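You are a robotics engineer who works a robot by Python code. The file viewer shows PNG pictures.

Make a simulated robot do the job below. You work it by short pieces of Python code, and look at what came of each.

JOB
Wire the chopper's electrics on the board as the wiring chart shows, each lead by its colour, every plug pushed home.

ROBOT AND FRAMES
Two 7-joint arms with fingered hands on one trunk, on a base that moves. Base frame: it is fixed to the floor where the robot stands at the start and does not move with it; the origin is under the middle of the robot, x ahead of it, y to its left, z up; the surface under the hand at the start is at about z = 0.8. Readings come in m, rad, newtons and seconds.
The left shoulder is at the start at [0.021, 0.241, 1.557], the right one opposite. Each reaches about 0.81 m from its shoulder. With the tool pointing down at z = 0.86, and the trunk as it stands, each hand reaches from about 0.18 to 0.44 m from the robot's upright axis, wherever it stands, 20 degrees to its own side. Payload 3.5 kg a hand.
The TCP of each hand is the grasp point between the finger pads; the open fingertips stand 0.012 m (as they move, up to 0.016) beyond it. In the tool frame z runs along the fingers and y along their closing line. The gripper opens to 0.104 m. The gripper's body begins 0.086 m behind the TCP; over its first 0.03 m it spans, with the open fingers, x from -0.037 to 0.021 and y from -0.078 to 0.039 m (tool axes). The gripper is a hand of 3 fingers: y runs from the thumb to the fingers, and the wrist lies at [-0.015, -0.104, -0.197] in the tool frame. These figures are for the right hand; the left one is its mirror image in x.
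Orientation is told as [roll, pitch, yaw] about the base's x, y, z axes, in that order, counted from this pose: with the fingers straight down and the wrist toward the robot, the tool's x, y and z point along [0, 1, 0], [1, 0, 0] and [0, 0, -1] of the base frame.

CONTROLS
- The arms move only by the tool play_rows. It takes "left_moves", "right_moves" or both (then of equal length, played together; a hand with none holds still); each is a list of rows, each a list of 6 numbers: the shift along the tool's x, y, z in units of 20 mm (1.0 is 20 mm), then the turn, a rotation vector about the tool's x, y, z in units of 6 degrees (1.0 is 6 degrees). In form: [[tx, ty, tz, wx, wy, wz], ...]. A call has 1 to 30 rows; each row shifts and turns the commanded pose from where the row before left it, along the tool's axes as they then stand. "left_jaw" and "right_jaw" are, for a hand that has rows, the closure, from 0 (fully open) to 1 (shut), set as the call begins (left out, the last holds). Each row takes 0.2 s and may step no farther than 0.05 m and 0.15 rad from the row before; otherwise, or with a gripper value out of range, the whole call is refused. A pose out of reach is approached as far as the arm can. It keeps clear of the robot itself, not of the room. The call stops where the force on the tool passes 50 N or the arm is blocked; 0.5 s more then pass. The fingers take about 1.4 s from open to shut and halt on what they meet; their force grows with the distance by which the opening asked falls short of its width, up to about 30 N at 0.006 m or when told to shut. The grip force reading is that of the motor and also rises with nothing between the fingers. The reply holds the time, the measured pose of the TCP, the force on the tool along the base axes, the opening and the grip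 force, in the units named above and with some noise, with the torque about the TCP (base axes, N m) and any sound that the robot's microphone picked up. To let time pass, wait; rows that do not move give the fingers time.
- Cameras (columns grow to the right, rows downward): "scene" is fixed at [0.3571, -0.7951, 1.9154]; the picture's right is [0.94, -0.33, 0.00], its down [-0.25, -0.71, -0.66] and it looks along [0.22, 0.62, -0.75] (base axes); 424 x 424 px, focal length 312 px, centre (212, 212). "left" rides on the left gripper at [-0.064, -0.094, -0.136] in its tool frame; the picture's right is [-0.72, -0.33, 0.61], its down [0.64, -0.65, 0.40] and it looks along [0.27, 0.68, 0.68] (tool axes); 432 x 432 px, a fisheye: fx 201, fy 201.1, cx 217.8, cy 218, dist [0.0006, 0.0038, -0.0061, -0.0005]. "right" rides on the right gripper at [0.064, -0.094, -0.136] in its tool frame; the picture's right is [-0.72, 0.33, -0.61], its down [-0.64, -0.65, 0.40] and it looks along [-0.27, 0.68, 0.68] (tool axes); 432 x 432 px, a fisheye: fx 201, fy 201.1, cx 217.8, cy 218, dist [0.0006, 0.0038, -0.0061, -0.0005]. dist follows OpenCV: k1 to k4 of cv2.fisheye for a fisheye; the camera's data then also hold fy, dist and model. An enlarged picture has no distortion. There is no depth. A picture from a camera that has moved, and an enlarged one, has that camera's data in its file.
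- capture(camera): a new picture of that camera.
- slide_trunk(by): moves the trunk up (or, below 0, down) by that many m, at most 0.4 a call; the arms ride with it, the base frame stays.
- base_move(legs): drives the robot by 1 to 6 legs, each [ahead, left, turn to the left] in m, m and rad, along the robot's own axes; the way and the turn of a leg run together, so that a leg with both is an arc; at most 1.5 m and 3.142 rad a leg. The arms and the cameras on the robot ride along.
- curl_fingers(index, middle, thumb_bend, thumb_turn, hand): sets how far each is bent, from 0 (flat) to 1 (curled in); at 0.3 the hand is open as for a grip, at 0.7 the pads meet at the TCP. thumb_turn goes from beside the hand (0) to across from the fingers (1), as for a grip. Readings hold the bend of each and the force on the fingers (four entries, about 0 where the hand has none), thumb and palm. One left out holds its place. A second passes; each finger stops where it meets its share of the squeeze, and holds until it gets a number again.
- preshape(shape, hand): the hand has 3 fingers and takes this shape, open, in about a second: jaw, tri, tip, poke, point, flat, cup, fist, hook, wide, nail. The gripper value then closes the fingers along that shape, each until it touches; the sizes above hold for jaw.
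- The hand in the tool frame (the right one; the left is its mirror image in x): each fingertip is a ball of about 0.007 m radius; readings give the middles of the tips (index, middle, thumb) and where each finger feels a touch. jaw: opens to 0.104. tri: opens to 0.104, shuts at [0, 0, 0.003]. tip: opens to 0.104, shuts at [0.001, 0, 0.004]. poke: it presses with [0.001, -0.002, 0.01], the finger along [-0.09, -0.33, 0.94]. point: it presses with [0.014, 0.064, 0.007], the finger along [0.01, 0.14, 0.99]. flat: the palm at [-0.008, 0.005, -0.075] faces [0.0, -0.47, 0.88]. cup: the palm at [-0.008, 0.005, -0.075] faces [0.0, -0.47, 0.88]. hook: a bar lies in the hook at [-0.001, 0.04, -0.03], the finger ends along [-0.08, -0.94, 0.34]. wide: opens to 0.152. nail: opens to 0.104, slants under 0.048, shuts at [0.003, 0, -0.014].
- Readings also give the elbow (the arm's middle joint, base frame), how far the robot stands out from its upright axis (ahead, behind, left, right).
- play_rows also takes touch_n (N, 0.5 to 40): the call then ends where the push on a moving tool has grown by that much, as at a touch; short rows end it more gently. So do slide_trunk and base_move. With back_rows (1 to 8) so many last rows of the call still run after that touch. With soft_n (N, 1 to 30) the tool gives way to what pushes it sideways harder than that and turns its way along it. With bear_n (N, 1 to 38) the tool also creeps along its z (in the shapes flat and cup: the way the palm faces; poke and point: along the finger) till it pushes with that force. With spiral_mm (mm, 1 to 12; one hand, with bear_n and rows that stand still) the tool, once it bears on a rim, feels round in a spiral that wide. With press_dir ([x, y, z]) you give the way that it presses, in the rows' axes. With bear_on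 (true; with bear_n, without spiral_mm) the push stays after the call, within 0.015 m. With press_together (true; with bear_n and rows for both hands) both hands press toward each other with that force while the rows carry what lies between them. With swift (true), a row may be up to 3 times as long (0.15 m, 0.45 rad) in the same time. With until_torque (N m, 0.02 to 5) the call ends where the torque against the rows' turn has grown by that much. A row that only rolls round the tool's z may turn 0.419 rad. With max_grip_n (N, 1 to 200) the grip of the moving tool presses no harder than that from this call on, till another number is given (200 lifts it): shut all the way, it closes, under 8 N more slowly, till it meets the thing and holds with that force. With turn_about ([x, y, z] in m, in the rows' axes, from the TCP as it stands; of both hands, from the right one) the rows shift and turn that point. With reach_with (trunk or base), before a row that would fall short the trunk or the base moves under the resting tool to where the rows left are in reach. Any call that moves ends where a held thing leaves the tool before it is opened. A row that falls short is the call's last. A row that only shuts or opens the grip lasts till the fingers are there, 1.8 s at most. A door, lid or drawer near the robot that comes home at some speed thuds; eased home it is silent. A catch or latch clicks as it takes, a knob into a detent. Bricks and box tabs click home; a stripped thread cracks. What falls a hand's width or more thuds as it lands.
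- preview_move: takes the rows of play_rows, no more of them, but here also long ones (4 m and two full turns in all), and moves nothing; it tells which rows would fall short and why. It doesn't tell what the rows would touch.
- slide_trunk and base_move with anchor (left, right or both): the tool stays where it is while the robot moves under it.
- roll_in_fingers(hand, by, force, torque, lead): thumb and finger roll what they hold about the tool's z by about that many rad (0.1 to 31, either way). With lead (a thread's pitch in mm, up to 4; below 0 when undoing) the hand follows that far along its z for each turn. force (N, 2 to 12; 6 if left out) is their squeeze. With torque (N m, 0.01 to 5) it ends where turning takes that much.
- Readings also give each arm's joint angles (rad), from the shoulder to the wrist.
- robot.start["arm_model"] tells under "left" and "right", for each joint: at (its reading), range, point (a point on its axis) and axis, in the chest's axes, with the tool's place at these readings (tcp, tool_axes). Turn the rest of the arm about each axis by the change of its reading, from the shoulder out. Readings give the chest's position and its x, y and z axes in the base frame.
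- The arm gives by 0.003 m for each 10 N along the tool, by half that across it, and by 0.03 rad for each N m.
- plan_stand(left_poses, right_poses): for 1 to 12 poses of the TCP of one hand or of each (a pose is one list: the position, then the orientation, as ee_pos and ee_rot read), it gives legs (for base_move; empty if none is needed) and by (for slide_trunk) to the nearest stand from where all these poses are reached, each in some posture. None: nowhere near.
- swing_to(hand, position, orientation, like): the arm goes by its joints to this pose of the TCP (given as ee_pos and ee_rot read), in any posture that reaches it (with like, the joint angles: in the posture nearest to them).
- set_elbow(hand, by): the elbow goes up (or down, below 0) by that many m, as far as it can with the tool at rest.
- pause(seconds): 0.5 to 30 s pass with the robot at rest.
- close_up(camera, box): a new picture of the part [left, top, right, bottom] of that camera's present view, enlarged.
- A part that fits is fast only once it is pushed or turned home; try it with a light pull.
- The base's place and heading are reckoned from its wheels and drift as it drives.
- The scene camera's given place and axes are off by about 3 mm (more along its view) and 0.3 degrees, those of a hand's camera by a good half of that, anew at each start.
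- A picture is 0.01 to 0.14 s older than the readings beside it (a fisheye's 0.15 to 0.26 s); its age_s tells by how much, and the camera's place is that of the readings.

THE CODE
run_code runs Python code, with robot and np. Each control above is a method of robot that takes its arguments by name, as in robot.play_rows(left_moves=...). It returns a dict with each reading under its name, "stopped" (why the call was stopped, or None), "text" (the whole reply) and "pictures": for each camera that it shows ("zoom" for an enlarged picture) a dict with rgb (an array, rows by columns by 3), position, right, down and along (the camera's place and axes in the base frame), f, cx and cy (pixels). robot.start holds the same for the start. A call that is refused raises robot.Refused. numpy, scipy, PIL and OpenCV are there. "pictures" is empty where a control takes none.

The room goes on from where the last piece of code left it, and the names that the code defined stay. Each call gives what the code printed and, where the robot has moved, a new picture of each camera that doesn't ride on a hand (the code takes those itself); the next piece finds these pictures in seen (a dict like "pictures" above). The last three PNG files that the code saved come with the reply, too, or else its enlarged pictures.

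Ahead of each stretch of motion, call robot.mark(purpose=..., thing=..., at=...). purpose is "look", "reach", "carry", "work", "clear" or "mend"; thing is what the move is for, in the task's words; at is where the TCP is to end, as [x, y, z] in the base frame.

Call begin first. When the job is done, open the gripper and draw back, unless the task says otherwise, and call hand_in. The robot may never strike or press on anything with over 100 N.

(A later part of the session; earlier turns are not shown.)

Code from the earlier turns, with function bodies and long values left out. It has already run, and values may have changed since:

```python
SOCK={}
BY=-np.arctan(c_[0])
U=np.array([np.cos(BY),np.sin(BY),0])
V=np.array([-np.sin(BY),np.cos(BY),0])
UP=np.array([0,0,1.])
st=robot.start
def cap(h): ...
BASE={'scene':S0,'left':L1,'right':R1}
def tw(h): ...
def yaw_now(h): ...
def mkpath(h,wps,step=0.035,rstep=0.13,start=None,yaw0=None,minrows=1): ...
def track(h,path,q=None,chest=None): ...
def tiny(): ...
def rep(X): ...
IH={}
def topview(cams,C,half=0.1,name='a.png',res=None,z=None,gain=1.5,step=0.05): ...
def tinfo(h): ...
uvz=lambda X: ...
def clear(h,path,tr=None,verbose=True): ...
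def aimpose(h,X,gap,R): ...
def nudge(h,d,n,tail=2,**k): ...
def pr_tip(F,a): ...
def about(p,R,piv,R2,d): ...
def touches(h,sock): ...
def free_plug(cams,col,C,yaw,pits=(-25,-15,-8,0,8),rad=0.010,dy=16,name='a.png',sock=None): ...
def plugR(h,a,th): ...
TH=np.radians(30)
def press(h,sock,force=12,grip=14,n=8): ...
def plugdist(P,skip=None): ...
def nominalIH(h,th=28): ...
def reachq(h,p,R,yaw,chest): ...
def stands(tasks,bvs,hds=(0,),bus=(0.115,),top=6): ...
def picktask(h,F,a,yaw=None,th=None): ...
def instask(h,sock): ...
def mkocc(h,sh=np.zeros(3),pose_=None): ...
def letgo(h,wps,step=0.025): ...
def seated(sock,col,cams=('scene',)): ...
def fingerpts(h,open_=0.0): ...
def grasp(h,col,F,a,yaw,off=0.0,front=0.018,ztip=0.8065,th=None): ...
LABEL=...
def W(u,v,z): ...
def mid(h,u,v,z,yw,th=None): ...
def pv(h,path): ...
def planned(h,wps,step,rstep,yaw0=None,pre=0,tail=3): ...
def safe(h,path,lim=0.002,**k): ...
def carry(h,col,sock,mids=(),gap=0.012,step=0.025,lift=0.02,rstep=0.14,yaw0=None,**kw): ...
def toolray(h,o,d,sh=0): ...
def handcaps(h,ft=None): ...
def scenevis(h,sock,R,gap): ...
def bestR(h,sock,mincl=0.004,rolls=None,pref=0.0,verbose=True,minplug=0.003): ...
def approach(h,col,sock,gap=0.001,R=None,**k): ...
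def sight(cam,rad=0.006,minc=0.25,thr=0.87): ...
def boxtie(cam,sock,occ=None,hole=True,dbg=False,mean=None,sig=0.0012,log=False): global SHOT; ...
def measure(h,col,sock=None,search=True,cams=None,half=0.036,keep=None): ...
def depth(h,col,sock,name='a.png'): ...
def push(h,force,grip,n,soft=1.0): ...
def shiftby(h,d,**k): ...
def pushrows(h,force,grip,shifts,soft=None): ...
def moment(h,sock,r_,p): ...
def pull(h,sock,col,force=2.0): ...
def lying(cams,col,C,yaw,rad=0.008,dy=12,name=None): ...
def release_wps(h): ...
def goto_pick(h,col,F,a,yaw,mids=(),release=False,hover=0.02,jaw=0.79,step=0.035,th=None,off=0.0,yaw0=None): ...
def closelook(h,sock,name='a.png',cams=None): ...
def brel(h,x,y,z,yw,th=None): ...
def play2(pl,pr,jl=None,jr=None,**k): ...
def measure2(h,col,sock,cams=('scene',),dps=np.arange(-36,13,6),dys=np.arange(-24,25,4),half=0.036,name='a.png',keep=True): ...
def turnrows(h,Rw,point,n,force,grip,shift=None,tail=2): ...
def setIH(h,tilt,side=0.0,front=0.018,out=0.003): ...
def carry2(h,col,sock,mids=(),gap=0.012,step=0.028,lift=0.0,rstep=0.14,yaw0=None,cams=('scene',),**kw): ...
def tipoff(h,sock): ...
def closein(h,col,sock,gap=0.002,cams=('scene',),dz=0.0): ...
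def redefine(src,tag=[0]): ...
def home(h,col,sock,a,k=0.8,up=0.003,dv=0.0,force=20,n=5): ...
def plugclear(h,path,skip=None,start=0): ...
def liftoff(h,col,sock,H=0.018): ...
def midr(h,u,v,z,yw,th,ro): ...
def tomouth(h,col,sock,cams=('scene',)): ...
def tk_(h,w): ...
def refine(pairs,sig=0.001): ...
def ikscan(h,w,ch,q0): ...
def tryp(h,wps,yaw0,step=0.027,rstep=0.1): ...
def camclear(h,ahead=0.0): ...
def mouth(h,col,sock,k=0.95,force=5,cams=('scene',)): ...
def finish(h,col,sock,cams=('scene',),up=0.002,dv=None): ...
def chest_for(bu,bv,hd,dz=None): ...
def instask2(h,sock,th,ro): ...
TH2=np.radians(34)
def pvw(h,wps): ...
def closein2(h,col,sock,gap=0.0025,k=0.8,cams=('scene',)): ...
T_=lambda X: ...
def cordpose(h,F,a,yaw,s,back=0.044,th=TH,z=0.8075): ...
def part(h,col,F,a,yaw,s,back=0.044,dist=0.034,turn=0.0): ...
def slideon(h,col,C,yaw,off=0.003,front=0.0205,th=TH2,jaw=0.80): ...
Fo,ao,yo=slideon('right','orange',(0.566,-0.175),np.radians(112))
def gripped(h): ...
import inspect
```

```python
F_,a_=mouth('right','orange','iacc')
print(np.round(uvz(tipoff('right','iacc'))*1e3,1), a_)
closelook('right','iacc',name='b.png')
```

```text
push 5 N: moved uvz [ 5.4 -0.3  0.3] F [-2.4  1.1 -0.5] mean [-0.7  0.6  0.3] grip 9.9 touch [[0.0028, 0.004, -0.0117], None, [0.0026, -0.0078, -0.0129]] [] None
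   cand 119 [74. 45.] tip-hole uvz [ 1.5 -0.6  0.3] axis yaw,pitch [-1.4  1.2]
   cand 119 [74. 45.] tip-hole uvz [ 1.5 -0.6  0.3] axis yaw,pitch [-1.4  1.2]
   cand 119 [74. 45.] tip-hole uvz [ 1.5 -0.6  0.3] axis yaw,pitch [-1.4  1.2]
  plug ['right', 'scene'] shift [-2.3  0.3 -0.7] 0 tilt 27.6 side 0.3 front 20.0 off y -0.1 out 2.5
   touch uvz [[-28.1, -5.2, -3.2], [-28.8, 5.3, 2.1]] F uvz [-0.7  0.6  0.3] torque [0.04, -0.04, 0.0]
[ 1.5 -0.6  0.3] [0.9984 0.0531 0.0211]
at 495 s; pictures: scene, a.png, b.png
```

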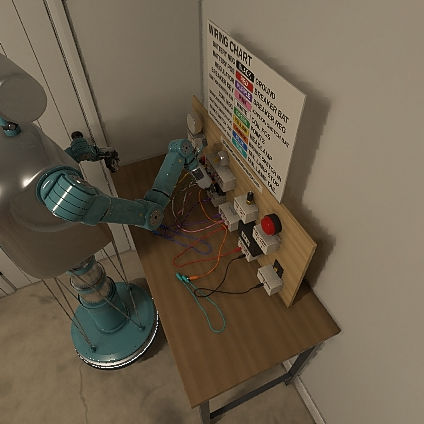

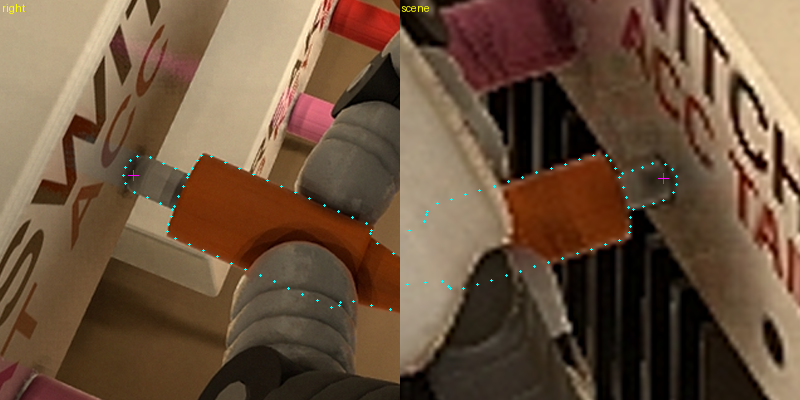

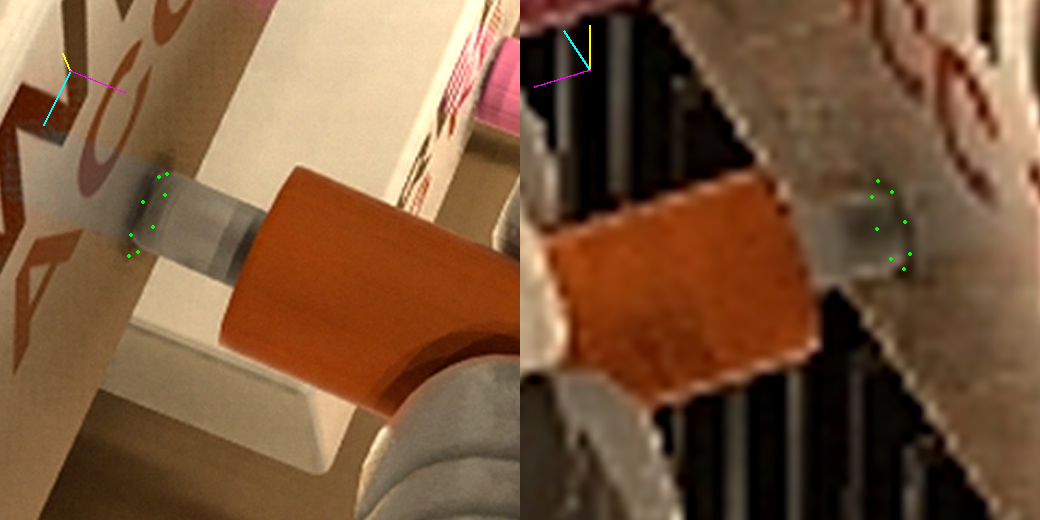

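```python
ok=home('right','orange','iacc',a_,up=0.0012,dv=0.0003); print(ok)
closelook('right','iacc',name='b.png')
```

```text
turned [-0.3  0.4  1.1] F [-15.4  -0.7   0.4] grip 25.8 ['heard: snap'] None
  gap 1.5 mm, aside 0.0, angle 0, score 65 | pinch uvz [-20.3  -0.8   1.9]
   touch uvz [[-18.5, -5.5, -3.1], [-18.6, 4.9, 0.6]] F uvz [-12.   -0.7  -0.4] torque [0.0, -0.14, -0.12]
  pull: F 4.7 moved mm -3.3 [] None
True
at 497 s; pictures: scene, a.png, b.png
```

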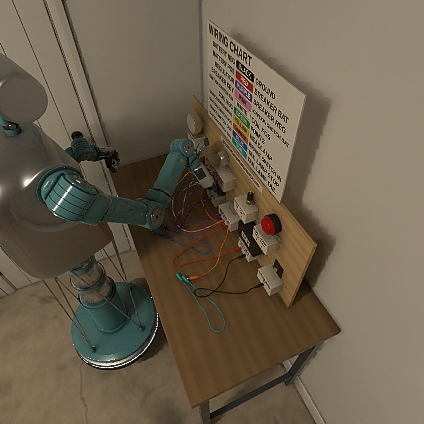

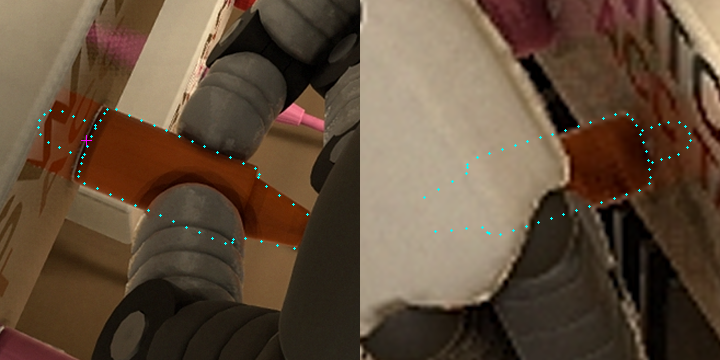

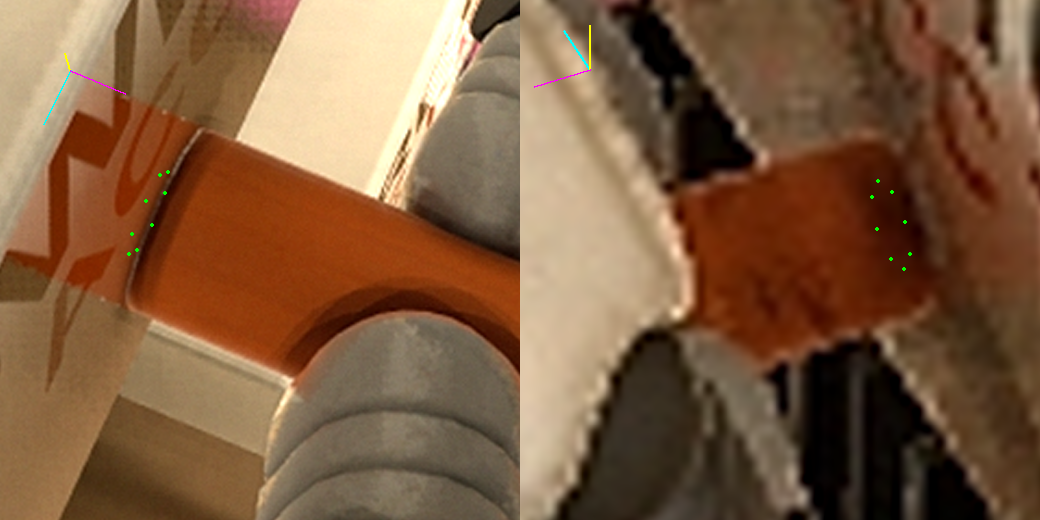

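```python
BASE['scene']=cap('scene')
topview(['scene'],np.array([0.47,-0.17,0.806]),0.09,'a.png',1.5,0.02)
```

```text
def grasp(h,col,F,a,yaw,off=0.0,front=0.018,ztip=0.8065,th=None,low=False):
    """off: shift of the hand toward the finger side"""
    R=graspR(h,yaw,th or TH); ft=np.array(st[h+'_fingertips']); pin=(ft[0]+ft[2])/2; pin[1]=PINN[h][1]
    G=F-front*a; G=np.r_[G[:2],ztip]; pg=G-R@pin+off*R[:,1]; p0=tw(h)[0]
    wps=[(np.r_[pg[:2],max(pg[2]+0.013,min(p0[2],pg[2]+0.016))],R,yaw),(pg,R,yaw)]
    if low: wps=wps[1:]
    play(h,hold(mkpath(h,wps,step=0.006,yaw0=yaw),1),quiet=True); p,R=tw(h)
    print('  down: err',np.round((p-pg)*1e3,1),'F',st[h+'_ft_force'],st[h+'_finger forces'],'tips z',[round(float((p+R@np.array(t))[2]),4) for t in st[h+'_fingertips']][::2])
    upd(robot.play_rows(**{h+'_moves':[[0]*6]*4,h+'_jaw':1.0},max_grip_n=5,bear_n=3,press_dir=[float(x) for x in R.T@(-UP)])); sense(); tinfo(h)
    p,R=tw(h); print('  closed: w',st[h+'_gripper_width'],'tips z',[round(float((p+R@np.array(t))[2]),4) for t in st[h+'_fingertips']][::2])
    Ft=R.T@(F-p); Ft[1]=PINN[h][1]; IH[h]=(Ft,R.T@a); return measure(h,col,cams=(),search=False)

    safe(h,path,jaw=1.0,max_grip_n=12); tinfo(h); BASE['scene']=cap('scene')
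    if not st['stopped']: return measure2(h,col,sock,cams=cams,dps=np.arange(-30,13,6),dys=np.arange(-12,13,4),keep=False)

at 497 s; pictures: none, as the robot has not moved
```

View a.png

```text
The path a.png is not an absolute path, it should start with `/`. Maybe you meant /a.png?
```

```python
import os
print(os.getcwd(), os.listdir('.'))
topview(['scene'],np.array([0.47,-0.17,0.806]),0.09,'top.png',gain=1.5,step=0.02)
```

```text
/workdir/runs/start0 ['now.json', '.link', 'r.png', 't.png', '.new', 'a.png', '.mark', 'c.png', '.shown', 'l.png', 'printed.txt', 'left.png', 'pics', 'b.png', 'right.png']
at 497 s; pictures: top.png
```

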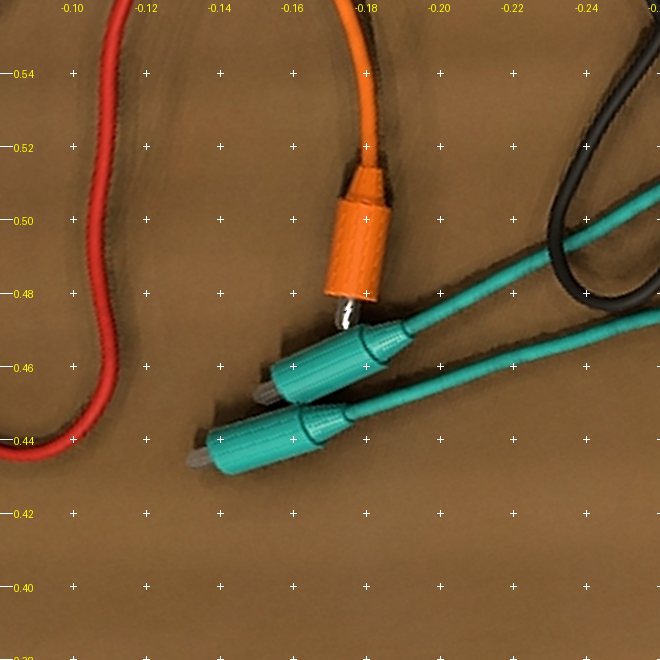

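```python
Fo,ao,yo=lying(['scene'],'orange',np.array([0.492,-0.178]),np.radians(172),name='b.png')
print(TH,TH2)
p,R=tw('right'); print(uvz(p), np.degrees(yaw_now('right')), st['right_joints'] if 'right_joints' in st else [k for k in st if 'joint' in k])
```

```text
lying orange ['scene'] (0.73, [0.9]) F [ 0.4792 -0.1767  0.8061] yaw 171.1
0.5235987755982988 0.5934119456780721
[0.681  0.0377 1.0232] 4.906174222887202 ['left_joint angles', 'right_joint angles', "right joints allow a turn about the tool's z of"]
at 497 s; pictures: b.png
```

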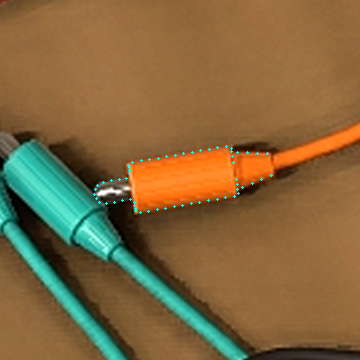

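```python
h='right'
for th in (TH2,TH,np.radians(25)):
    _,pg,Rg,_=picktask(h,Fo,ao,yo,th)
    mids=[midr(h,0.60,0.02,1.06,15,30,12),mid(h,0.52,-0.06,1.02,70,TH),mid(h,0.48,-0.17,0.93,140,TH)]
    wps=release_wps(h)+mids+[(pg+0.05*UP,Rg,yo),(pg+0.02*UP,Rg,yo),(pg,Rg,yo)]
    print(np.degrees(th),tryp(h,wps,BY,0.032,0.145))
    path=mkpath(h,wps,step=0.032,rstep=0.145,yaw0=BY); clear(h,path)
print(st['right_joint angles'])
print({k:np.round(uvz(SOCK[k]),3) for k in SOCK})
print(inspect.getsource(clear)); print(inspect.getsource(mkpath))
tiny()
```

```text
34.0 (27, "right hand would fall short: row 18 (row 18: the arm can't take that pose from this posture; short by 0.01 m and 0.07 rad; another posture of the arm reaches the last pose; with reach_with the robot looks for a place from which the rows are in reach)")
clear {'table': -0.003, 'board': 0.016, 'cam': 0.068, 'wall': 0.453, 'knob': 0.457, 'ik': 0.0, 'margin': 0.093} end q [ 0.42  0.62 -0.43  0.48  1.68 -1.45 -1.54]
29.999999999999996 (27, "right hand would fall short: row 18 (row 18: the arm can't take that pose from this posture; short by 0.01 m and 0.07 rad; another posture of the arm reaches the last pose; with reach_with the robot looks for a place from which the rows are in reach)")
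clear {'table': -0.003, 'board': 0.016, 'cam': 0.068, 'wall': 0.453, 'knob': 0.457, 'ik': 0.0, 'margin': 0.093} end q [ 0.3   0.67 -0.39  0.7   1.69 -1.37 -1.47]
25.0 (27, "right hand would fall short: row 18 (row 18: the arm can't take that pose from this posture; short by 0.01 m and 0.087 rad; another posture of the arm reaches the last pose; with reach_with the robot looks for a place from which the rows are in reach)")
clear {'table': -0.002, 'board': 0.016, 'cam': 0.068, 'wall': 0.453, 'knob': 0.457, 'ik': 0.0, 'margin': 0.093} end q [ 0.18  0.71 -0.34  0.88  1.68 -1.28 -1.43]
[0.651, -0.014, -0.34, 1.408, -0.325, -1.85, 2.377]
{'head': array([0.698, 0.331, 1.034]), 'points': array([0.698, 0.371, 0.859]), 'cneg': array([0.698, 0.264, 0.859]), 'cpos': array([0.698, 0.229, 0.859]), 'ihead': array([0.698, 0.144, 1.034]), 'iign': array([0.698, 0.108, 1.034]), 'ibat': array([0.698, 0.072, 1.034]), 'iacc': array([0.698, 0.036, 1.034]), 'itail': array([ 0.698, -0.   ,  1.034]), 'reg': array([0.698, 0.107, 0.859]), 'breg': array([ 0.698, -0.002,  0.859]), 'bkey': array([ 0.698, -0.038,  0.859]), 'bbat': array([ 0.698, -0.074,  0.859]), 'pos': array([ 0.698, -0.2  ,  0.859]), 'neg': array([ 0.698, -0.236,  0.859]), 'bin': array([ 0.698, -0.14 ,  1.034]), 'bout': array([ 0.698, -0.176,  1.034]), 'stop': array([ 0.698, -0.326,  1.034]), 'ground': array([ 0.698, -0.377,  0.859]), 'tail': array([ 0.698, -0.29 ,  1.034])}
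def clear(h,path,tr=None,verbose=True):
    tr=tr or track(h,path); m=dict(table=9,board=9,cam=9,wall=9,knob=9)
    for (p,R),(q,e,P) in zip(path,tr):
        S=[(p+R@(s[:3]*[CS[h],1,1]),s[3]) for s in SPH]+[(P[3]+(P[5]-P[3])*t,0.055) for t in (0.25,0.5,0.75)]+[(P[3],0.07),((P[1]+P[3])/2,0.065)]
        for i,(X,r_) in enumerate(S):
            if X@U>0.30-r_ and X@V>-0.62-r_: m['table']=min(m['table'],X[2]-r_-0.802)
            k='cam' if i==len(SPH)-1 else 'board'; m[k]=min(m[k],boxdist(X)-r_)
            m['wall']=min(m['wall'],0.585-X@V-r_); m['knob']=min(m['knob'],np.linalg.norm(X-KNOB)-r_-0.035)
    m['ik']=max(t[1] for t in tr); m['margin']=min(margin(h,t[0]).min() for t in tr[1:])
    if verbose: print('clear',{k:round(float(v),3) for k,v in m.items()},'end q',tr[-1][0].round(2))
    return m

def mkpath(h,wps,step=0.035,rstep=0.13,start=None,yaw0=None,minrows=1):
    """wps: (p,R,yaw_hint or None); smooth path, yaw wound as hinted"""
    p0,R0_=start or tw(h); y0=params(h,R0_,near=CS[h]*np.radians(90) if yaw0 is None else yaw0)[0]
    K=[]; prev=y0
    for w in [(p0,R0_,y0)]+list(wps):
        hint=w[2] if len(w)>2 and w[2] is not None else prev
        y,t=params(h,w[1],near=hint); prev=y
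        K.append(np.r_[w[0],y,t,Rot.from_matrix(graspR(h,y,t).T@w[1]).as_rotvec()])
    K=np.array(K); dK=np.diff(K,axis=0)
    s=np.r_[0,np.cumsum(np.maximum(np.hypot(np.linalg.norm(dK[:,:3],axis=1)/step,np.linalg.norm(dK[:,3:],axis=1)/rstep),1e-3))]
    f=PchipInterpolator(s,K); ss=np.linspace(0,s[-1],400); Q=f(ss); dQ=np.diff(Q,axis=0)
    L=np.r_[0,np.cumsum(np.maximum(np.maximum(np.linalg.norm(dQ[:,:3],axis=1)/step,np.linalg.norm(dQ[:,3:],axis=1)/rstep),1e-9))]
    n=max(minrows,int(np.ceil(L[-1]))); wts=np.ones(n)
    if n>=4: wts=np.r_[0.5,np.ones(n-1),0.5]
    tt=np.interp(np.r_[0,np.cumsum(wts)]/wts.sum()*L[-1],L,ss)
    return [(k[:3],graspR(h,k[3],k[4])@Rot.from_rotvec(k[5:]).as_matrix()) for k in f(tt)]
at 497 s; pictures: scene, t.png
```

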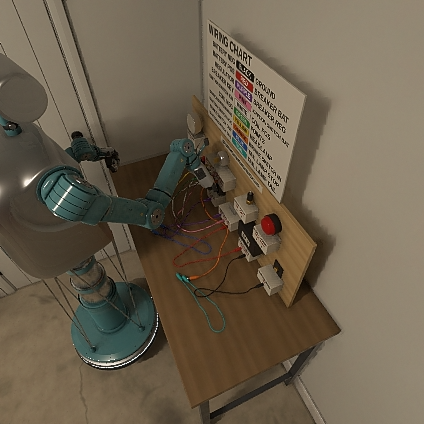

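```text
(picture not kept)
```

```python
print([ (j['range']) for j in robot.start['arm_model']['right']['joints']] if 'joints' in robot.start['arm_model']['right'] else robot.start['arm_model']['right'])
_,pg,Rg,_=picktask(h,Fo,ao,yo,TH)
wps=release_wps(h)+mids+[(pg+0.05*UP,Rg,yo),(pg+0.02*UP,Rg,yo),(pg,Rg,yo)]
path=mkpath(h,wps,step=0.032,rstep=0.145,yaw0=BY); tr=track(h,path)
for i,((p,R),t) in enumerate(zip(path,tr)): print(i,np.round(uvz(p),3),t[0].round(2))
for st_,rs in [(0.027,0.12),(0.023,0.1),(0.02,0.08)]: print(tryp(h,wps,BY,st_,rs))
tiny()
```

```text
{'at': [0.42638, 0.16092, -0.60703, 2.22913, 0.00349, -1.95617, 0.62675], 'range': [[-1.15192, 2.96706], [-0.40143, 2.56563], [-2.56563, 2.56563], [0.03491, 2.51327], [-2.86234, 2.86234], [-2.00713, 2.00713], [-3.00197, 3.00197]], 'point': [[0.02, -0.1735, 0.0], [0.02, -0.2405, 0.0], [0.0569, -0.255, -0.0813], [0.1657, -0.2727, -0.2637], [0.2219, -0.218, -0.2125], [0.2922, -0.1151, -0.07], [0.3254, -0.1151, -0.1139]], 'axis': [[0.0, -1.0, 0.0], [-0.9105, 0.0, -0.4136], [0.4083, -0.1603, -0.8987], [0.4649, -0.8107, 0.3558], [0.3716, 0.5434, 0.7527], [0.4677, -0.81, 0.3539], [0.6034, 0.0, -0.7974]], 'slides': [False, False, False, False, False, False, False], 'tcp': [0.3971, -0.1, -0.2671], 'tool_axes': [[0.0, 1.0, 0.0], [1.0, 0.0, 0.002], [0.002, 0.0, -1.0]]}
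0 [0.681 0.038 1.023] [ 0.63 -0.09 -0.24  1.41 -0.44 -1.82  2.3 ]
1 [0.668 0.035 1.03 ] [ 0.58 -0.16 -0.18  1.5  -0.54 -1.84  2.22]
2 [0.645 0.027 1.048] [ 0.52 -0.21 -0.15  1.64 -0.65 -1.9   2.11]
3 [0.617 0.024 1.057] [ 0.44 -0.26 -0.2   1.76 -0.78 -1.91  1.97]
4 [0.595 0.018 1.06 ] [ 0.35 -0.26 -0.25  1.87 -0.85 -1.89  1.83]
5 [0.578 0.008 1.057] [ 0.25 -0.23 -0.28  1.99 -0.84 -1.85  1.7 ]
6 [ 0.564 -0.003  1.053] [ 0.16 -0.18 -0.3   2.1  -0.8  -1.79  1.59]
7 [ 0.552 -0.014  1.047] [ 0.07 -0.11 -0.3   2.2  -0.71 -1.72  1.49]
8 [ 0.542 -0.026  1.04 ] [-0.01 -0.03 -0.28  2.28 -0.6  -1.65  1.41]
9 [ 0.533 -0.038  1.033] [-0.09  0.07 -0.24  2.35 -0.46 -1.56  1.34]
10 [ 0.526 -0.05   1.026] [-0.17  0.18 -0.19  2.39 -0.29 -1.47  1.29]
11 [ 0.519 -0.062  1.019] [-0.24  0.31 -0.12  2.41 -0.1  -1.36  1.24]
12 [ 0.512 -0.075  1.011] [-0.31  0.44 -0.05  2.4   0.1  -1.22  1.19]
13 [ 0.506 -0.087  1.003] [-0.38  0.57  0.01  2.37  0.28 -1.07  1.11]
14 [ 0.5   -0.1    0.994] [-0.45  0.71  0.05  2.32  0.47 -0.91  1.01]
15 [ 0.495 -0.113  0.985] [-0.51  0.85  0.07  2.25  0.67 -0.75  0.87]
16 [ 0.49  -0.126  0.974] [-0.56  1.01  0.05  2.16  0.89 -0.57  0.69]
17 [ 0.486 -0.139  0.963] [-0.54  1.24 -0.1   2.06  1.19 -0.34  0.46]
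18 [ 0.483 -0.151  0.951] [-0.39  1.34 -0.3   1.95  1.79 -0.29 -0.16]
19 [ 0.481 -0.164  0.938] [-0.38  1.21 -0.2   1.82  1.91 -0.55 -0.47]
20 [ 0.48  -0.176  0.923] [-0.29  1.09 -0.17  1.69  1.9  -0.79 -0.65]
21 [ 0.479 -0.188  0.909] [-0.18  1.01 -0.19  1.56  1.88 -0.99 -0.8 ]
22 [ 0.478 -0.199  0.893] [-0.07  0.95 -0.23  1.41  1.85 -1.16 -0.95]
23 [ 0.478 -0.21   0.87 ] [ 0.07  0.88 -0.3   1.23  1.8  -1.3  -1.13]
24 [ 0.477 -0.215  0.839] [ 0.16  0.8  -0.36  1.04  1.76 -1.35 -1.27]
25 [ 0.477 -0.215  0.808] [ 0.24  0.72 -0.38  0.83  1.72 -1.36 -1.39]
26 [ 0.477 -0.215  0.793] [ 0.3   0.67 -0.39  0.7   1.69 -1.37 -1.47]
(32, "right hand would fall short: row 11 (row 11: the arm can't take that pose from this posture; short by 0.019 m and 0.157 rad; another posture of the arm reaches the last pose; with reach_with the robot looks for a place from which the rows are in reach)")
(37, "right hand would fall short: row 13 (row 13: the arm can't take that pose from this posture; short by 0.023 m and 0.175 rad; another posture of the arm reaches the last pose; with reach_with the robot looks for a place from which the rows are in reach)")
(45, 'every row is in reach')
at 497 s; pictures: scene, t.png
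```

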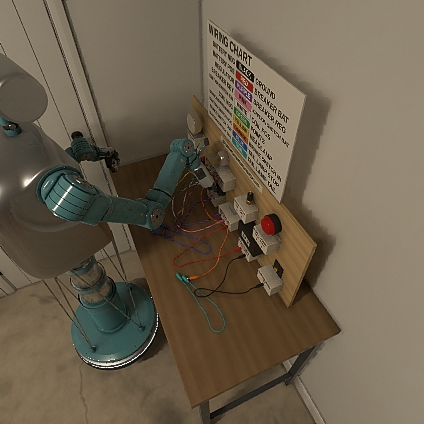

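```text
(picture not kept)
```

```python
def rate(h,wps,yaw0,step=0.032,rstep=0.145,start=None):
    path=mkpath(h,wps,step=step,rstep=rstep,yaw0=yaw0); tr=track(h,path); Q=np.array([t[0] for t in tr]); m=clear(h,path,tr,verbose=False)
    return dict(n=len(path),q6=round(float(np.abs(Q[:,5]).min()),2),q4=round(float(Q[:,3].max()),2),dq=round(float(np.abs(np.diff(Q,axis=0)).max()),2),marg=round(float(m['margin']),2),board=round(float(m['board']),3),cam=round(float(m['cam']),3),ik=round(float(m['ik']),3)),pv(h,path)[:60]
for mids in [[midr(h,0.60,0.015,1.05,12,30,12),mid(h,0.53,-0.06,0.96,50,TH),mid(h,0.49,-0.17,0.875,115,TH)],
             [midr(h,0.60,0.015,1.05,12,30,12),mid(h,0.53,-0.05,0.97,40,TH),mid(h,0.50,-0.15,0.885,95,TH)],
             [midr(h,0.60,0.015,1.05,12,30,12),mid(h,0.53,-0.05,0.97,40,np.radians(22)),mid(h,0.50,-0.15,0.885,100,np.radians(15))]]:
    wps=release_wps(h)+mids+[(pg+0.05*UP,Rg,yo),(pg+0.02*UP,Rg,yo)]
    print(rate(h,wps,BY))
tiny()
```

```text
({'n': 26, 'q6': 0.09, 'q4': 2.19, 'dq': 0.49, 'marg': 0.1, 'board': 0.016, 'cam': 0.068, 'ik': 0.0}, 'every row is in reach')
({'n': 26, 'q6': 0.08, 'q4': 2.18, 'dq': 0.45, 'marg': 0.1, 'board': 0.016, 'cam': 0.068, 'ik': 0.0}, 'every row is in reach')
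({'n': 27, 'q6': 0.05, 'q4': 2.17, 'dq': 0.97, 'marg': 0.1, 'board': 0.016, 'cam': 0.068, 'ik': 0.0}, 'every row is in reach')
at 497 s; pictures: scene, t.png
```

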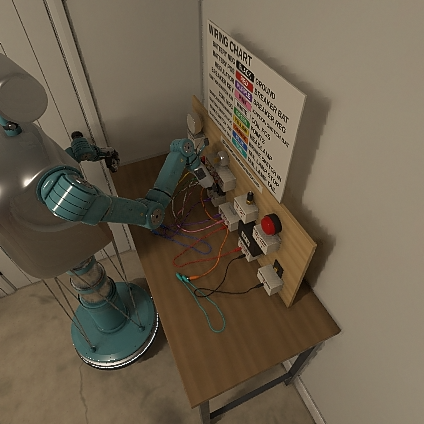

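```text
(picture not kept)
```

```python
res=[]
for th2 in (30,42):
  for ro in (-20,0,20):
    for z2,u2 in ((0.93,0.50),(0.98,0.52),(0.9,0.49)):
        mids=[midr(h,0.60,0.015,1.055,12,30,12),midr(h,0.535,-0.06,z2+0.06,60,th2,ro),midr(h,u2,-0.17,z2,125,th2,ro)]
        wps=release_wps(h)+mids+[(pg+0.05*UP,Rg,yo),(pg+0.02*UP,Rg,yo)]
        r_=rate(h,wps,BY); print(th2,ro,z2,r_)
tiny()
```

```text
30 -20 0.93 ({'n': 28, 'q6': 0.04, 'q4': 2.23, 'dq': 0.22, 'marg': 0.09, 'board': 0.016, 'cam': 0.068, 'ik': 0.0}, 'right hand would fall short: row 18, 19, 20 (row 18: joint 7')
30 -20 0.98 ({'n': 28, 'q6': 0.07, 'q4': 2.4, 'dq': 0.33, 'marg': 0.09, 'board': 0.016, 'cam': 0.068, 'ik': 0.0}, 'every row is in reach')
30 -20 0.9 ({'n': 28, 'q6': 0.01, 'q4': 2.12, 'dq': 0.22, 'marg': 0.09, 'board': 0.016, 'cam': 0.068, 'ik': 0.0}, 'right hand would fall short: row 18, 19, 20, 21, 22, 23, 24,')
30 0 0.93 ({'n': 26, 'q6': 0.07, 'q4': 2.29, 'dq': 1.52, 'marg': 0.09, 'board': 0.016, 'cam': 0.068, 'ik': 0.0}, 'every row is in reach')
30 0 0.98 ({'n': 27, 'q6': 0.73, 'q4': 2.43, 'dq': 0.3, 'marg': 0.08, 'board': 0.016, 'cam': 0.068, 'ik': 0.0}, 'right hand would fall short: row 20, 21, 22, 23, 24, 25, 26 ')
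30 0 0.9 ({'n': 26, 'q6': 0.04, 'q4': 2.2, 'dq': 0.7, 'marg': 0.09, 'board': 0.016, 'cam': 0.068, 'ik': 0.0}, 'every row is in reach')
30 20 0.93 ({'n': 27, 'q6': 1.02, 'q4': 2.24, 'dq': 0.24, 'marg': 0.09, 'board': 0.016, 'cam': 0.068, 'ik': 0.0}, 'every row is in reach')
30 20 0.98 ({'n': 27, 'q6': 1.12, 'q4': 2.34, 'dq': 0.24, 'marg': 0.09, 'board': 0.016, 'cam': 0.068, 'ik': 0.0}, 'every row is in reach')
30 20 0.9 ({'n': 26, 'q6': 0.92, 'q4': 2.18, 'dq': 0.22, 'marg': 0.09, 'board': 0.016, 'cam': 0.068, 'ik': 0.0}, 'every row is in reach')
42 -20 0.93 ({'n': 28, 'q6': 0.1, 'q4': 2.18, 'dq': 0.22, 'marg': 0.09, 'board': 0.016, 'cam': 0.068, 'ik': 0.0}, 'right hand would fall short: row 16 (row 16: joint 7 at its ')
42 -20 0.98 ({'n': 29, 'q6': 0.1, 'q4': 2.36, 'dq': 0.23, 'marg': 0.09, 'board': 0.016, 'cam': 0.068, 'ik': 0.0}, 'every row is in reach')
42 -20 0.9 ({'n': 28, 'q6': 0.03, 'q4': 2.07, 'dq': 0.24, 'marg': 0.09, 'board': 0.016, 'cam': 0.068, 'ik': 0.0}, 'right hand would fall short: row 16, 17, 18, 19, 20, 21, 22,')
42 0 0.93 ({'n': 27, 'q6': 0.04, 'q4': 2.28, 'dq': 0.55, 'marg': 0.09, 'board': 0.016, 'cam': 0.068, 'ik': 0.0}, 'every row is in reach')
42 0 0.98 ({'n': 27, 'q6': 0.27, 'q4': 2.42, 'dq': 0.57, 'marg': 0.03, 'board': 0.016, 'cam': 0.068, 'ik': 0.314}, 'every row is in reach')
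42 0 0.9 ({'n': 26, 'q6': 0.03, 'q4': 2.18, 'dq': 0.38, 'marg': 0.09, 'board': 0.016, 'cam': 0.068, 'ik': 0.0}, 'every row is in reach')
42 20 0.93 ({'n': 27, 'q6': 0.83, 'q4': 2.28, 'dq': 0.26, 'marg': 0.09, 'board': 0.016, 'cam': 0.068, 'ik': 0.0}, 'every row is in reach')
42 20 0.98 ({'n': 27, 'q6': 1.06, 'q4': 2.4, 'dq': 0.24, 'marg': 0.09, 'board': 0.016, 'cam': 0.068, 'ik': 0.0}, 'every row is in reach')
42 20 0.9 ({'n': 27, 'q6': 0.63, 'q4': 2.22, 'dq': 0.31, 'marg': 0.09, 'board': 0.016, 'cam': 0.068, 'ik': 0.0}, 'every row is in reach')
at 497 s; pictures: scene, t.png
```

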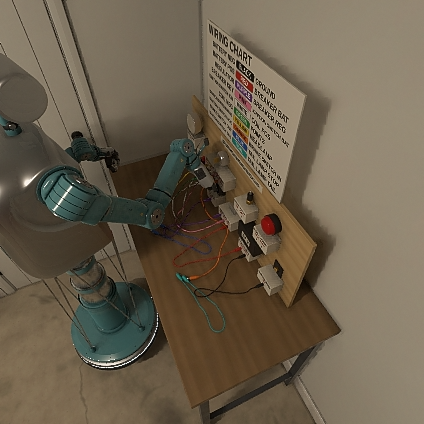

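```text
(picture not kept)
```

```python
mids=[midr(h,0.60,0.015,1.055,12,30,12),midr(h,0.53,-0.06,0.99,60,30,20),midr(h,0.495,-0.17,0.93,125,30,20)]
robot.mark(purpose='clear',thing='orange plug in ignition switch ACC',at=rep(release_wps(h)[1][0]))
goto_pick(h,'orange',Fo,ao,yo,mids=mids,release=True,th=TH,jaw=0.79,step=0.032)
print(st['stopped'],st['right_joint angles'],st['right_gripper_width'])
BASE['scene']=cap('scene'); BASE['right']=cap('right')
Fo,ao,yo=lying(['right'],'orange',Fo[:2]-0.013*ao[:2],yo,name='b.png')
seated('iacc','orange')
```

```text
clear {'table': 0.017, 'board': 0.016, 'cam': 0.068, 'wall': 0.453, 'knob': 0.462, 'ik': 0.0, 'margin': 0.098} end q [ 0.22  0.72 -0.35  0.87  1.7  -1.37 -1.37]
t 504.7 stopped None | pos [ 0.4932 -0.173   0.8133] rot [ 0.523 -0.003  1.428] F [-0.3, 0.1, 1.0] w 0.0226 grip 0.1 [0.0, 0.1, 0.0, 0.1, 0.0, 0.0]
   right joints allow a turn about the tool's z of: [3.491, -0.175]
   err mm [-1.6 -0.2 -1.6] deg [-0.08 -0.08 -0.1 ] q [0.209, 0.689, -0.262, 0.866, 1.62, -1.408, -1.367]
None [0.209, 0.689, -0.262, 0.866, 1.62, -1.408, -1.367] 0.0226
  lying orange ['right'] (0.63, [0.83]) F [ 0.4809 -0.1799  0.8061] yaw 170.9
  gap mm iacc [('scene', -1.0, 60)]
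at 505 s; pictures: scene, b.png
```

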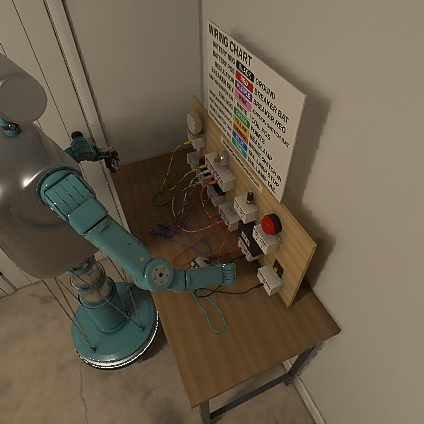

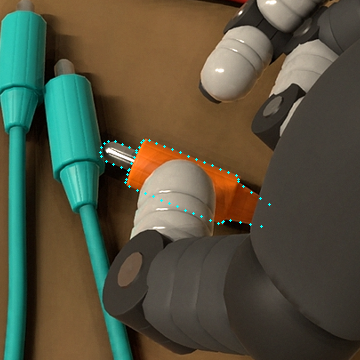

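```python
r_=grasp(h,'orange',Fo,ao,yo,0.0,front=0.0205,ztip=0.807,th=TH2)
print(gripped(h))
```

```text
down: err [ 0.6 -0.1 -0.5] F [0.5, -0.3, 1.3] [0.1, 0.5, 0.0, 0.1, 0.8, 0.0] tips z [0.8063, 0.8076]
   tips [0.0041, 0.0096, -0.0137] [0.0026, -0.0126, -0.016] touch [[0.0031, 0.0081, -0.0118], None, [0.0029, -0.008, -0.0142]] forces [6.4, 0.1, 0.0, 0.1, 4.5, 0.1] mean [-0.52, -0.38, 3.35]
  closed: w 0.0082 tips z [0.8075, 0.8084]
  plug ['right'] [84] shift [0. 0. 0.] 0 tip(tool) [27.1 -2.9  2.6] own-only [27.1 -2.9  2.6] tilt 34.2 side -2.8 front 18.9 off y -0.0 out 1.5 F z 0.8068
True
at 509 s; pictures: scene, a.png
```

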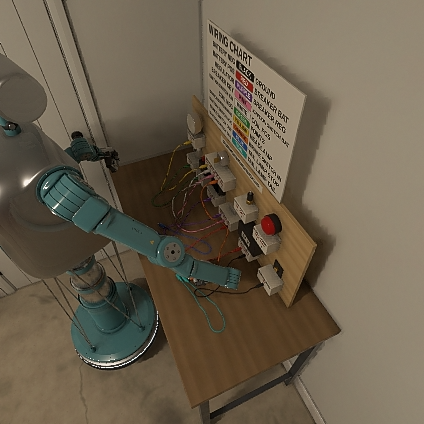

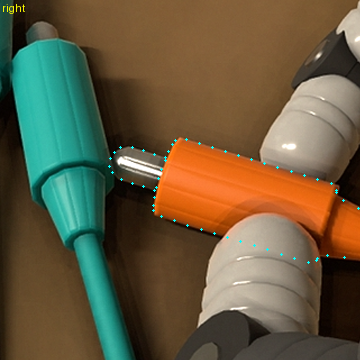

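```python
setIH(h,29,-1,0.019,0.003)
print(LABEL['bin'],LABEL['bout'],LABEL['tail'],LABEL['stop'],LABEL['itail'])
p,R=tw(h)
for rolls in ([-10],[0],[10],[20]):
    Ri=bestR(h,'bin',rolls=rolls); pi,_=aimpose(h,SOCK['bin'],0.012,Ri)
    mids=[midr(h,0.485,-0.20,0.91,130,30,20),midr(h,0.535,-0.17,1.0,55,30,15)]
    wps=[(p+0.024*UP,R,yo)]+mids+[(pi-0.022*U+0.003*UP,Ri,BY),(pi,Ri,BY)]
    print(rolls,rate(h,wps,yo,0.03,0.14)); clear(h,mkpath(h,wps,0.03,0.14,yaw0=yo))
tiny()
```

```text
BRAKE SWITCH IN BRAKE SWITCH OUT TAIL LAMP TAIL TAIL LAMP STOP IGNITION SWITCH TAIL
  bin: hand tilt 29 roll -10 clearance 0.0159 to plugs 0.1121 plug pitch -0.2 scene sees 1.00
[-10] ({'n': 27, 'q6': 0.77, 'q4': 2.34, 'dq': 0.32, 'marg': 0.18, 'board': 0.038, 'cam': 0.07, 'ik': 0.0}, 'every row is in reach')
clear {'table': -0.002, 'board': 0.038, 'cam': 0.07, 'wall': 0.535, 'knob': 0.525, 'ik': 0.0, 'margin': 0.176} end q [ 0.39 -0.15  0.04  1.61 -1.11 -1.67  1.8 ]
  bin: hand tilt 29 roll 0 clearance 0.0153 to plugs 0.1191 plug pitch 0.0 scene sees 1.00
[0] ({'n': 27, 'q6': 0.77, 'q4': 2.33, 'dq': 0.31, 'marg': 0.18, 'board': 0.038, 'cam': 0.086, 'ik': 0.0}, 'every row is in reach')
clear {'table': -0.002, 'board': 0.038, 'cam': 0.086, 'wall': 0.56, 'knob': 0.529, 'ik': 0.0, 'margin': 0.178} end q [ 0.39 -0.15  0.1   1.7  -0.95 -1.69  1.78]
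  bin: hand tilt 29 roll 10 clearance 0.0147 to plugs 0.1256 plug pitch 0.2 scene sees 1.00
[10] ({'n': 27, 'q6': 0.76, 'q4': 2.33, 'dq': 0.31, 'marg': 0.18, 'board': 0.038, 'cam': 0.087, 'ik': 0.0}, 'every row is in reach')
clear {'table': -0.002, 'board': 0.038, 'cam': 0.087, 'wall': 0.588, 'knob': 0.534, 'ik': 0.0, 'margin': 0.182} end q [ 0.38 -0.14  0.16  1.78 -0.78 -1.71  1.76]
  bin: hand tilt 29 roll 20 clearance 0.0145 to plugs 0.1292 plug pitch 0.3 scene sees 1.00
[20] ({'n': 27, 'q6': 0.76, 'q4': 2.33, 'dq': 0.31, 'marg': 0.16, 'board': 0.038, 'cam': 0.086, 'ik': 0.0}, 'every row is in reach')
clear {'table': -0.002, 'board': 0.038, 'cam': 0.086, 'wall': 0.619, 'knob': 0.545, 'ik': 0.0, 'margin': 0.163} end q [ 0.38 -0.1   0.22  1.84 -0.58 -1.74  1.78]
at 509 s; pictures: scene, t.png
```

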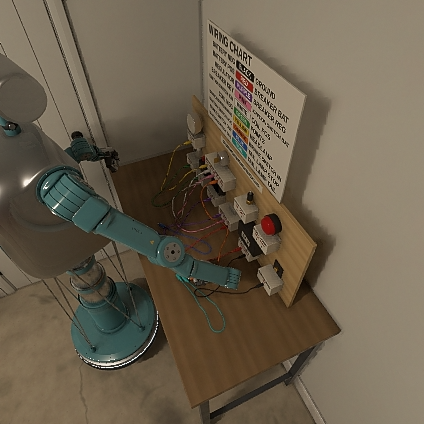

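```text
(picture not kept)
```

```python
r_=carry2(h,'orange','bin',lift=0.024,mids=mids,rolls=[0],yaw0=yo,step=0.03)
print(np.round(uvz(tipoff(h,'bin'))*1e3,1))
```

```text
bin: hand tilt 29 roll 0 clearance 0.0153 to plugs 0.1191 plug pitch 0.0 scene sees 1.00
clear {'table': -0.002, 'board': 0.038, 'cam': 0.086, 'wall': 0.56, 'knob': 0.528, 'ik': 0.0, 'margin': 0.178} end q [ 0.39 -0.15  0.1   1.7  -0.95 -1.69  1.77]
t 514.6 stopped None | pos [ 0.6711 -0.0832  1.0226] rot [ 0.507 -0.002 -1.501] F [0.4, 0.0, -0.8] w 0.0059 grip 5.2 [5.4, 0.0, 0.0, 0.1, 5.3, 0.0]
   right joints allow a turn about the tool's z of: [3.316, -2.618]
   err mm [-0.4  1.2 -1.9] deg [-0.16  0.11 -0.  ] q [0.408, 0.178, -0.218, 1.702, -0.6, -1.934, 2.032]
   tips [0.0028, 0.0091, -0.0131] [0.0032, -0.0125, -0.0148] touch [[0.0027, 0.0047, -0.0127], None, [0.0021, -0.0081, -0.0121]] forces [5.4, 0.0, 0.0, 0.1, 5.3, 0.0] mean [0.17, -0.15, -0.35]
   cand 118 [81. 38.] tip-hole uvz [-14.8   2.9  -2. ] axis yaw,pitch [1.  0.5]
   cand 118 [81. 38.] tip-hole uvz [-14.8   2.9  -2. ] axis yaw,pitch [1.  0.5]
   cand 118 [81. 38.] tip-hole uvz [-14.8   2.9  -2. ] axis yaw,pitch [1.  0.5]
  plug ['right', 'scene'] shift [-1.8  0.   0.1] 12 tilt 28.4 side -2.0 front 18.6 off y -0.9 out 2.2
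[-14.8   2.9  -2. ]
at 515 s; pictures: scene, a.png
```

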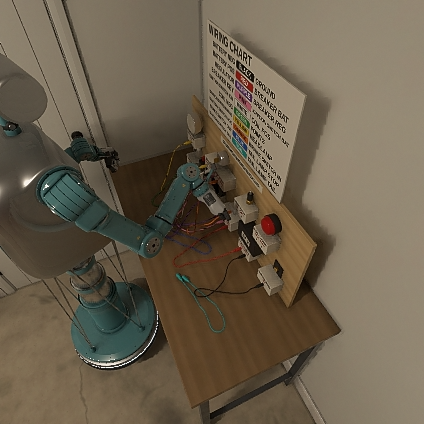

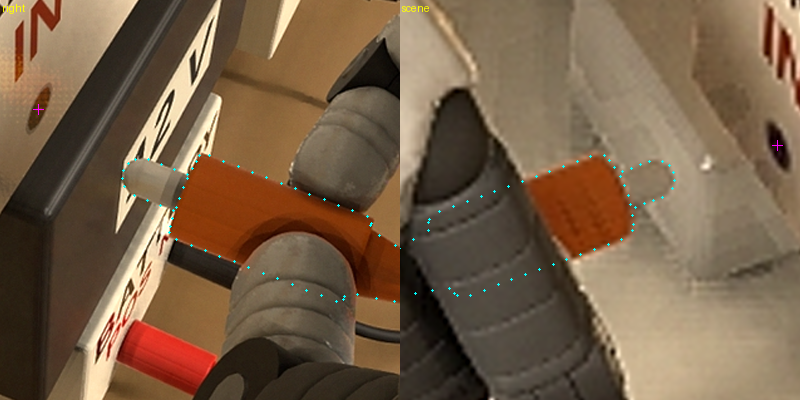

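```python
ok=finish(h,'orange','bin',up=0.0012,dv=0.0003); print(ok,st['right_joint angles'])
closelook(h,'bin',name='b.png')
```

```text
cand 121 [78. 43.] tip-hole uvz [-4.   0.6 -1. ] axis yaw,pitch [1.5 0.9]
   cand 121 [78. 44.] tip-hole uvz [-4.   0.6 -1. ] axis yaw,pitch [1.6 1. ]
   cand 121 [78. 43.] tip-hole uvz [-4.   0.6 -1. ] axis yaw,pitch [1.6 1.1]
  plug ['right', 'scene'] shift [-2.1  0.6 -0.3] 10 tilt 28.0 side -2.4 front 18.9 off y 0.2 out 3.6
  centred by [ 0.2 -0.2  1.6]
  push 5 N: moved uvz [ 4.8 -2.7 -1.1] F [-1.6  0.5 -0.4] mean [-0.1  0.1 -0.2] grip 5.0 touch [[0.0031, 0.0039, -0.0108], None, [0.0021, -0.0076, -0.0123]] [] None
   cand 111 [76. 36.] tip-hole uvz [ 1.  -0.6  1.7] axis yaw,pitch [3.8 4.1]
   cand 111 [76. 36.] tip-hole uvz [ 1.  -0.6  1.8] axis yaw,pitch [3.8 4.1]
   cand 111 [76. 36.] tip-hole uvz [ 1.  -0.6  1.8] axis yaw,pitch [3.8 4.1]
  plug ['right', 'scene'] shift [-2.1  0.6 -0.3] 0 tilt 24.9 side -4.7 front 19.0 off y -0.3 out 3.3
   touch uvz [[-26.8, -8.5, -0.1], [-28.2, 3.1, 0.7]] F uvz [-0.1  0.1 -0.2] torque [0.04, -0.01, -0.01]
  not in yet [ 1.  -0.6  1.7]
False [0.449, 0.183, -0.201, 1.641, -0.586, -1.902, 2.023]
at 517 s; pictures: scene, a.png, b.png
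```

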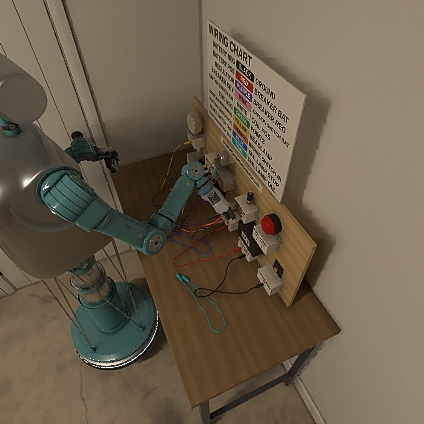

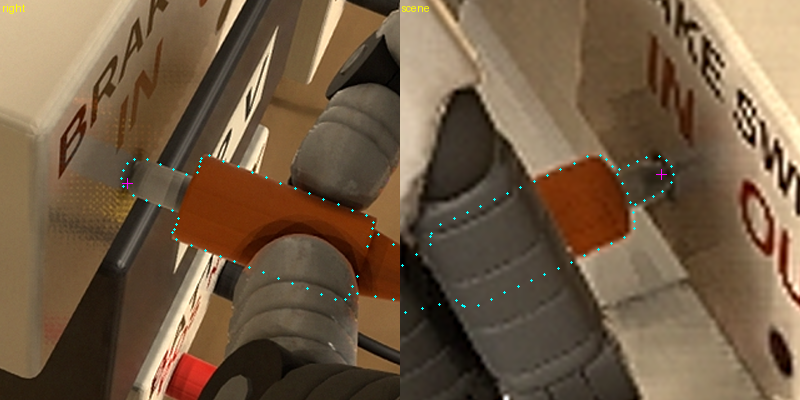

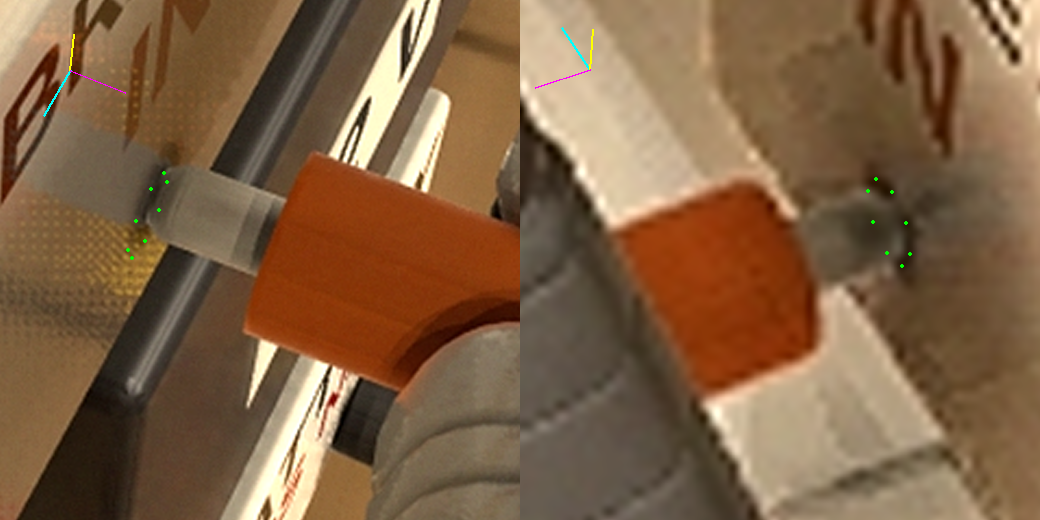

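```python
tinfo(h); print(st['text'] if 'text' in st else '')
tiny()
```

```text
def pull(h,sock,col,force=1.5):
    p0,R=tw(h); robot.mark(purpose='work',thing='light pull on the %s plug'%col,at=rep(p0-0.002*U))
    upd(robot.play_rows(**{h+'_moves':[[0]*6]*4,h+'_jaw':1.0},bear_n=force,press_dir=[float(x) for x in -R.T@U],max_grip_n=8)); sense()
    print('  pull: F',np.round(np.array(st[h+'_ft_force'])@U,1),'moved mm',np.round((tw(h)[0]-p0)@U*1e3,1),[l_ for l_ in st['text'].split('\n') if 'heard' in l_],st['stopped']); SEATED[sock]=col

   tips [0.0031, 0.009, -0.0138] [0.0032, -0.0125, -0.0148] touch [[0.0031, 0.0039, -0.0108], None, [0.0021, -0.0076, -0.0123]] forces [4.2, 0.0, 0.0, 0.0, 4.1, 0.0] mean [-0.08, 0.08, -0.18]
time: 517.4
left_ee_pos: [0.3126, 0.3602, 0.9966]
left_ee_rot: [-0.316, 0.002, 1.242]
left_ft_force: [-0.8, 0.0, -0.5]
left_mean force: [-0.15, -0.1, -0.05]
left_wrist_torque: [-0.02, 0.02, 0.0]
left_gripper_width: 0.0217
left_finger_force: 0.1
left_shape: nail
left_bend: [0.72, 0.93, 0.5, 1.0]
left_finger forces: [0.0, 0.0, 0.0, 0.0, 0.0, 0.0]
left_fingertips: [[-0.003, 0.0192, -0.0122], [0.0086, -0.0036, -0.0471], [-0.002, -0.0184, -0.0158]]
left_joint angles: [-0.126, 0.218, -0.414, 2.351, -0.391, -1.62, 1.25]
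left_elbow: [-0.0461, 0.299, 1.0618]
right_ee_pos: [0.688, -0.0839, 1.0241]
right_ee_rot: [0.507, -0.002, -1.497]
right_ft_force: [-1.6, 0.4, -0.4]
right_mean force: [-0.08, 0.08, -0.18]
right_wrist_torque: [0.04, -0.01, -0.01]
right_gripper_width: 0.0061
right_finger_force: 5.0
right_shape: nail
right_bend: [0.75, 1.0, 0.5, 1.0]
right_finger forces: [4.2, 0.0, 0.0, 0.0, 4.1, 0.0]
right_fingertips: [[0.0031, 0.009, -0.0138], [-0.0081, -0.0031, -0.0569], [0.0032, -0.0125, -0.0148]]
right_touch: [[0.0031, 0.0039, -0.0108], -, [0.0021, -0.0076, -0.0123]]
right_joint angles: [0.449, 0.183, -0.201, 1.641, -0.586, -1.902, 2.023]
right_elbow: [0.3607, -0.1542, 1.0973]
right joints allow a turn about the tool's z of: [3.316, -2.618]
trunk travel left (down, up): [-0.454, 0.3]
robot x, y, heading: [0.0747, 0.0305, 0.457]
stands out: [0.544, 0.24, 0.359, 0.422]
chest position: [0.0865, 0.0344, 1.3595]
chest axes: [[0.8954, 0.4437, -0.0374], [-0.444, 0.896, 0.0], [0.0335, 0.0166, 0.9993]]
at 517 s; pictures: t.png
```

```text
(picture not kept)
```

```python
p,R=tw(h); a_=R@IH[h][1]; print(np.degrees([a_@V,a_[2]]))
ok=home(h,'orange','bin',a_,up=0.0025,dv=0.0003); print(ok)
closelook(h,'bin',name='b.png')
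```

```text
[3.7551 4.0507]
  turned [ 0.   0.5 -3. ] F [-9.  -0.4 -2.1] grip 26.6 ['heard: snap'] None
  gap 0.5 mm, aside -1.0, angle 0, score 56 | pinch uvz [-17.    1.2   3.7]
   touch uvz [[-14.4, -5.4, -1.8], [-15.1, 7.2, -1.1]] F uvz [-8.7 -0.2 -1.2] torque [0.02, -0.08, 0.0]
  pull: F 2.5 moved mm -1.1 [] None
True
at 520 s; pictures: scene, a.png, b.png
```

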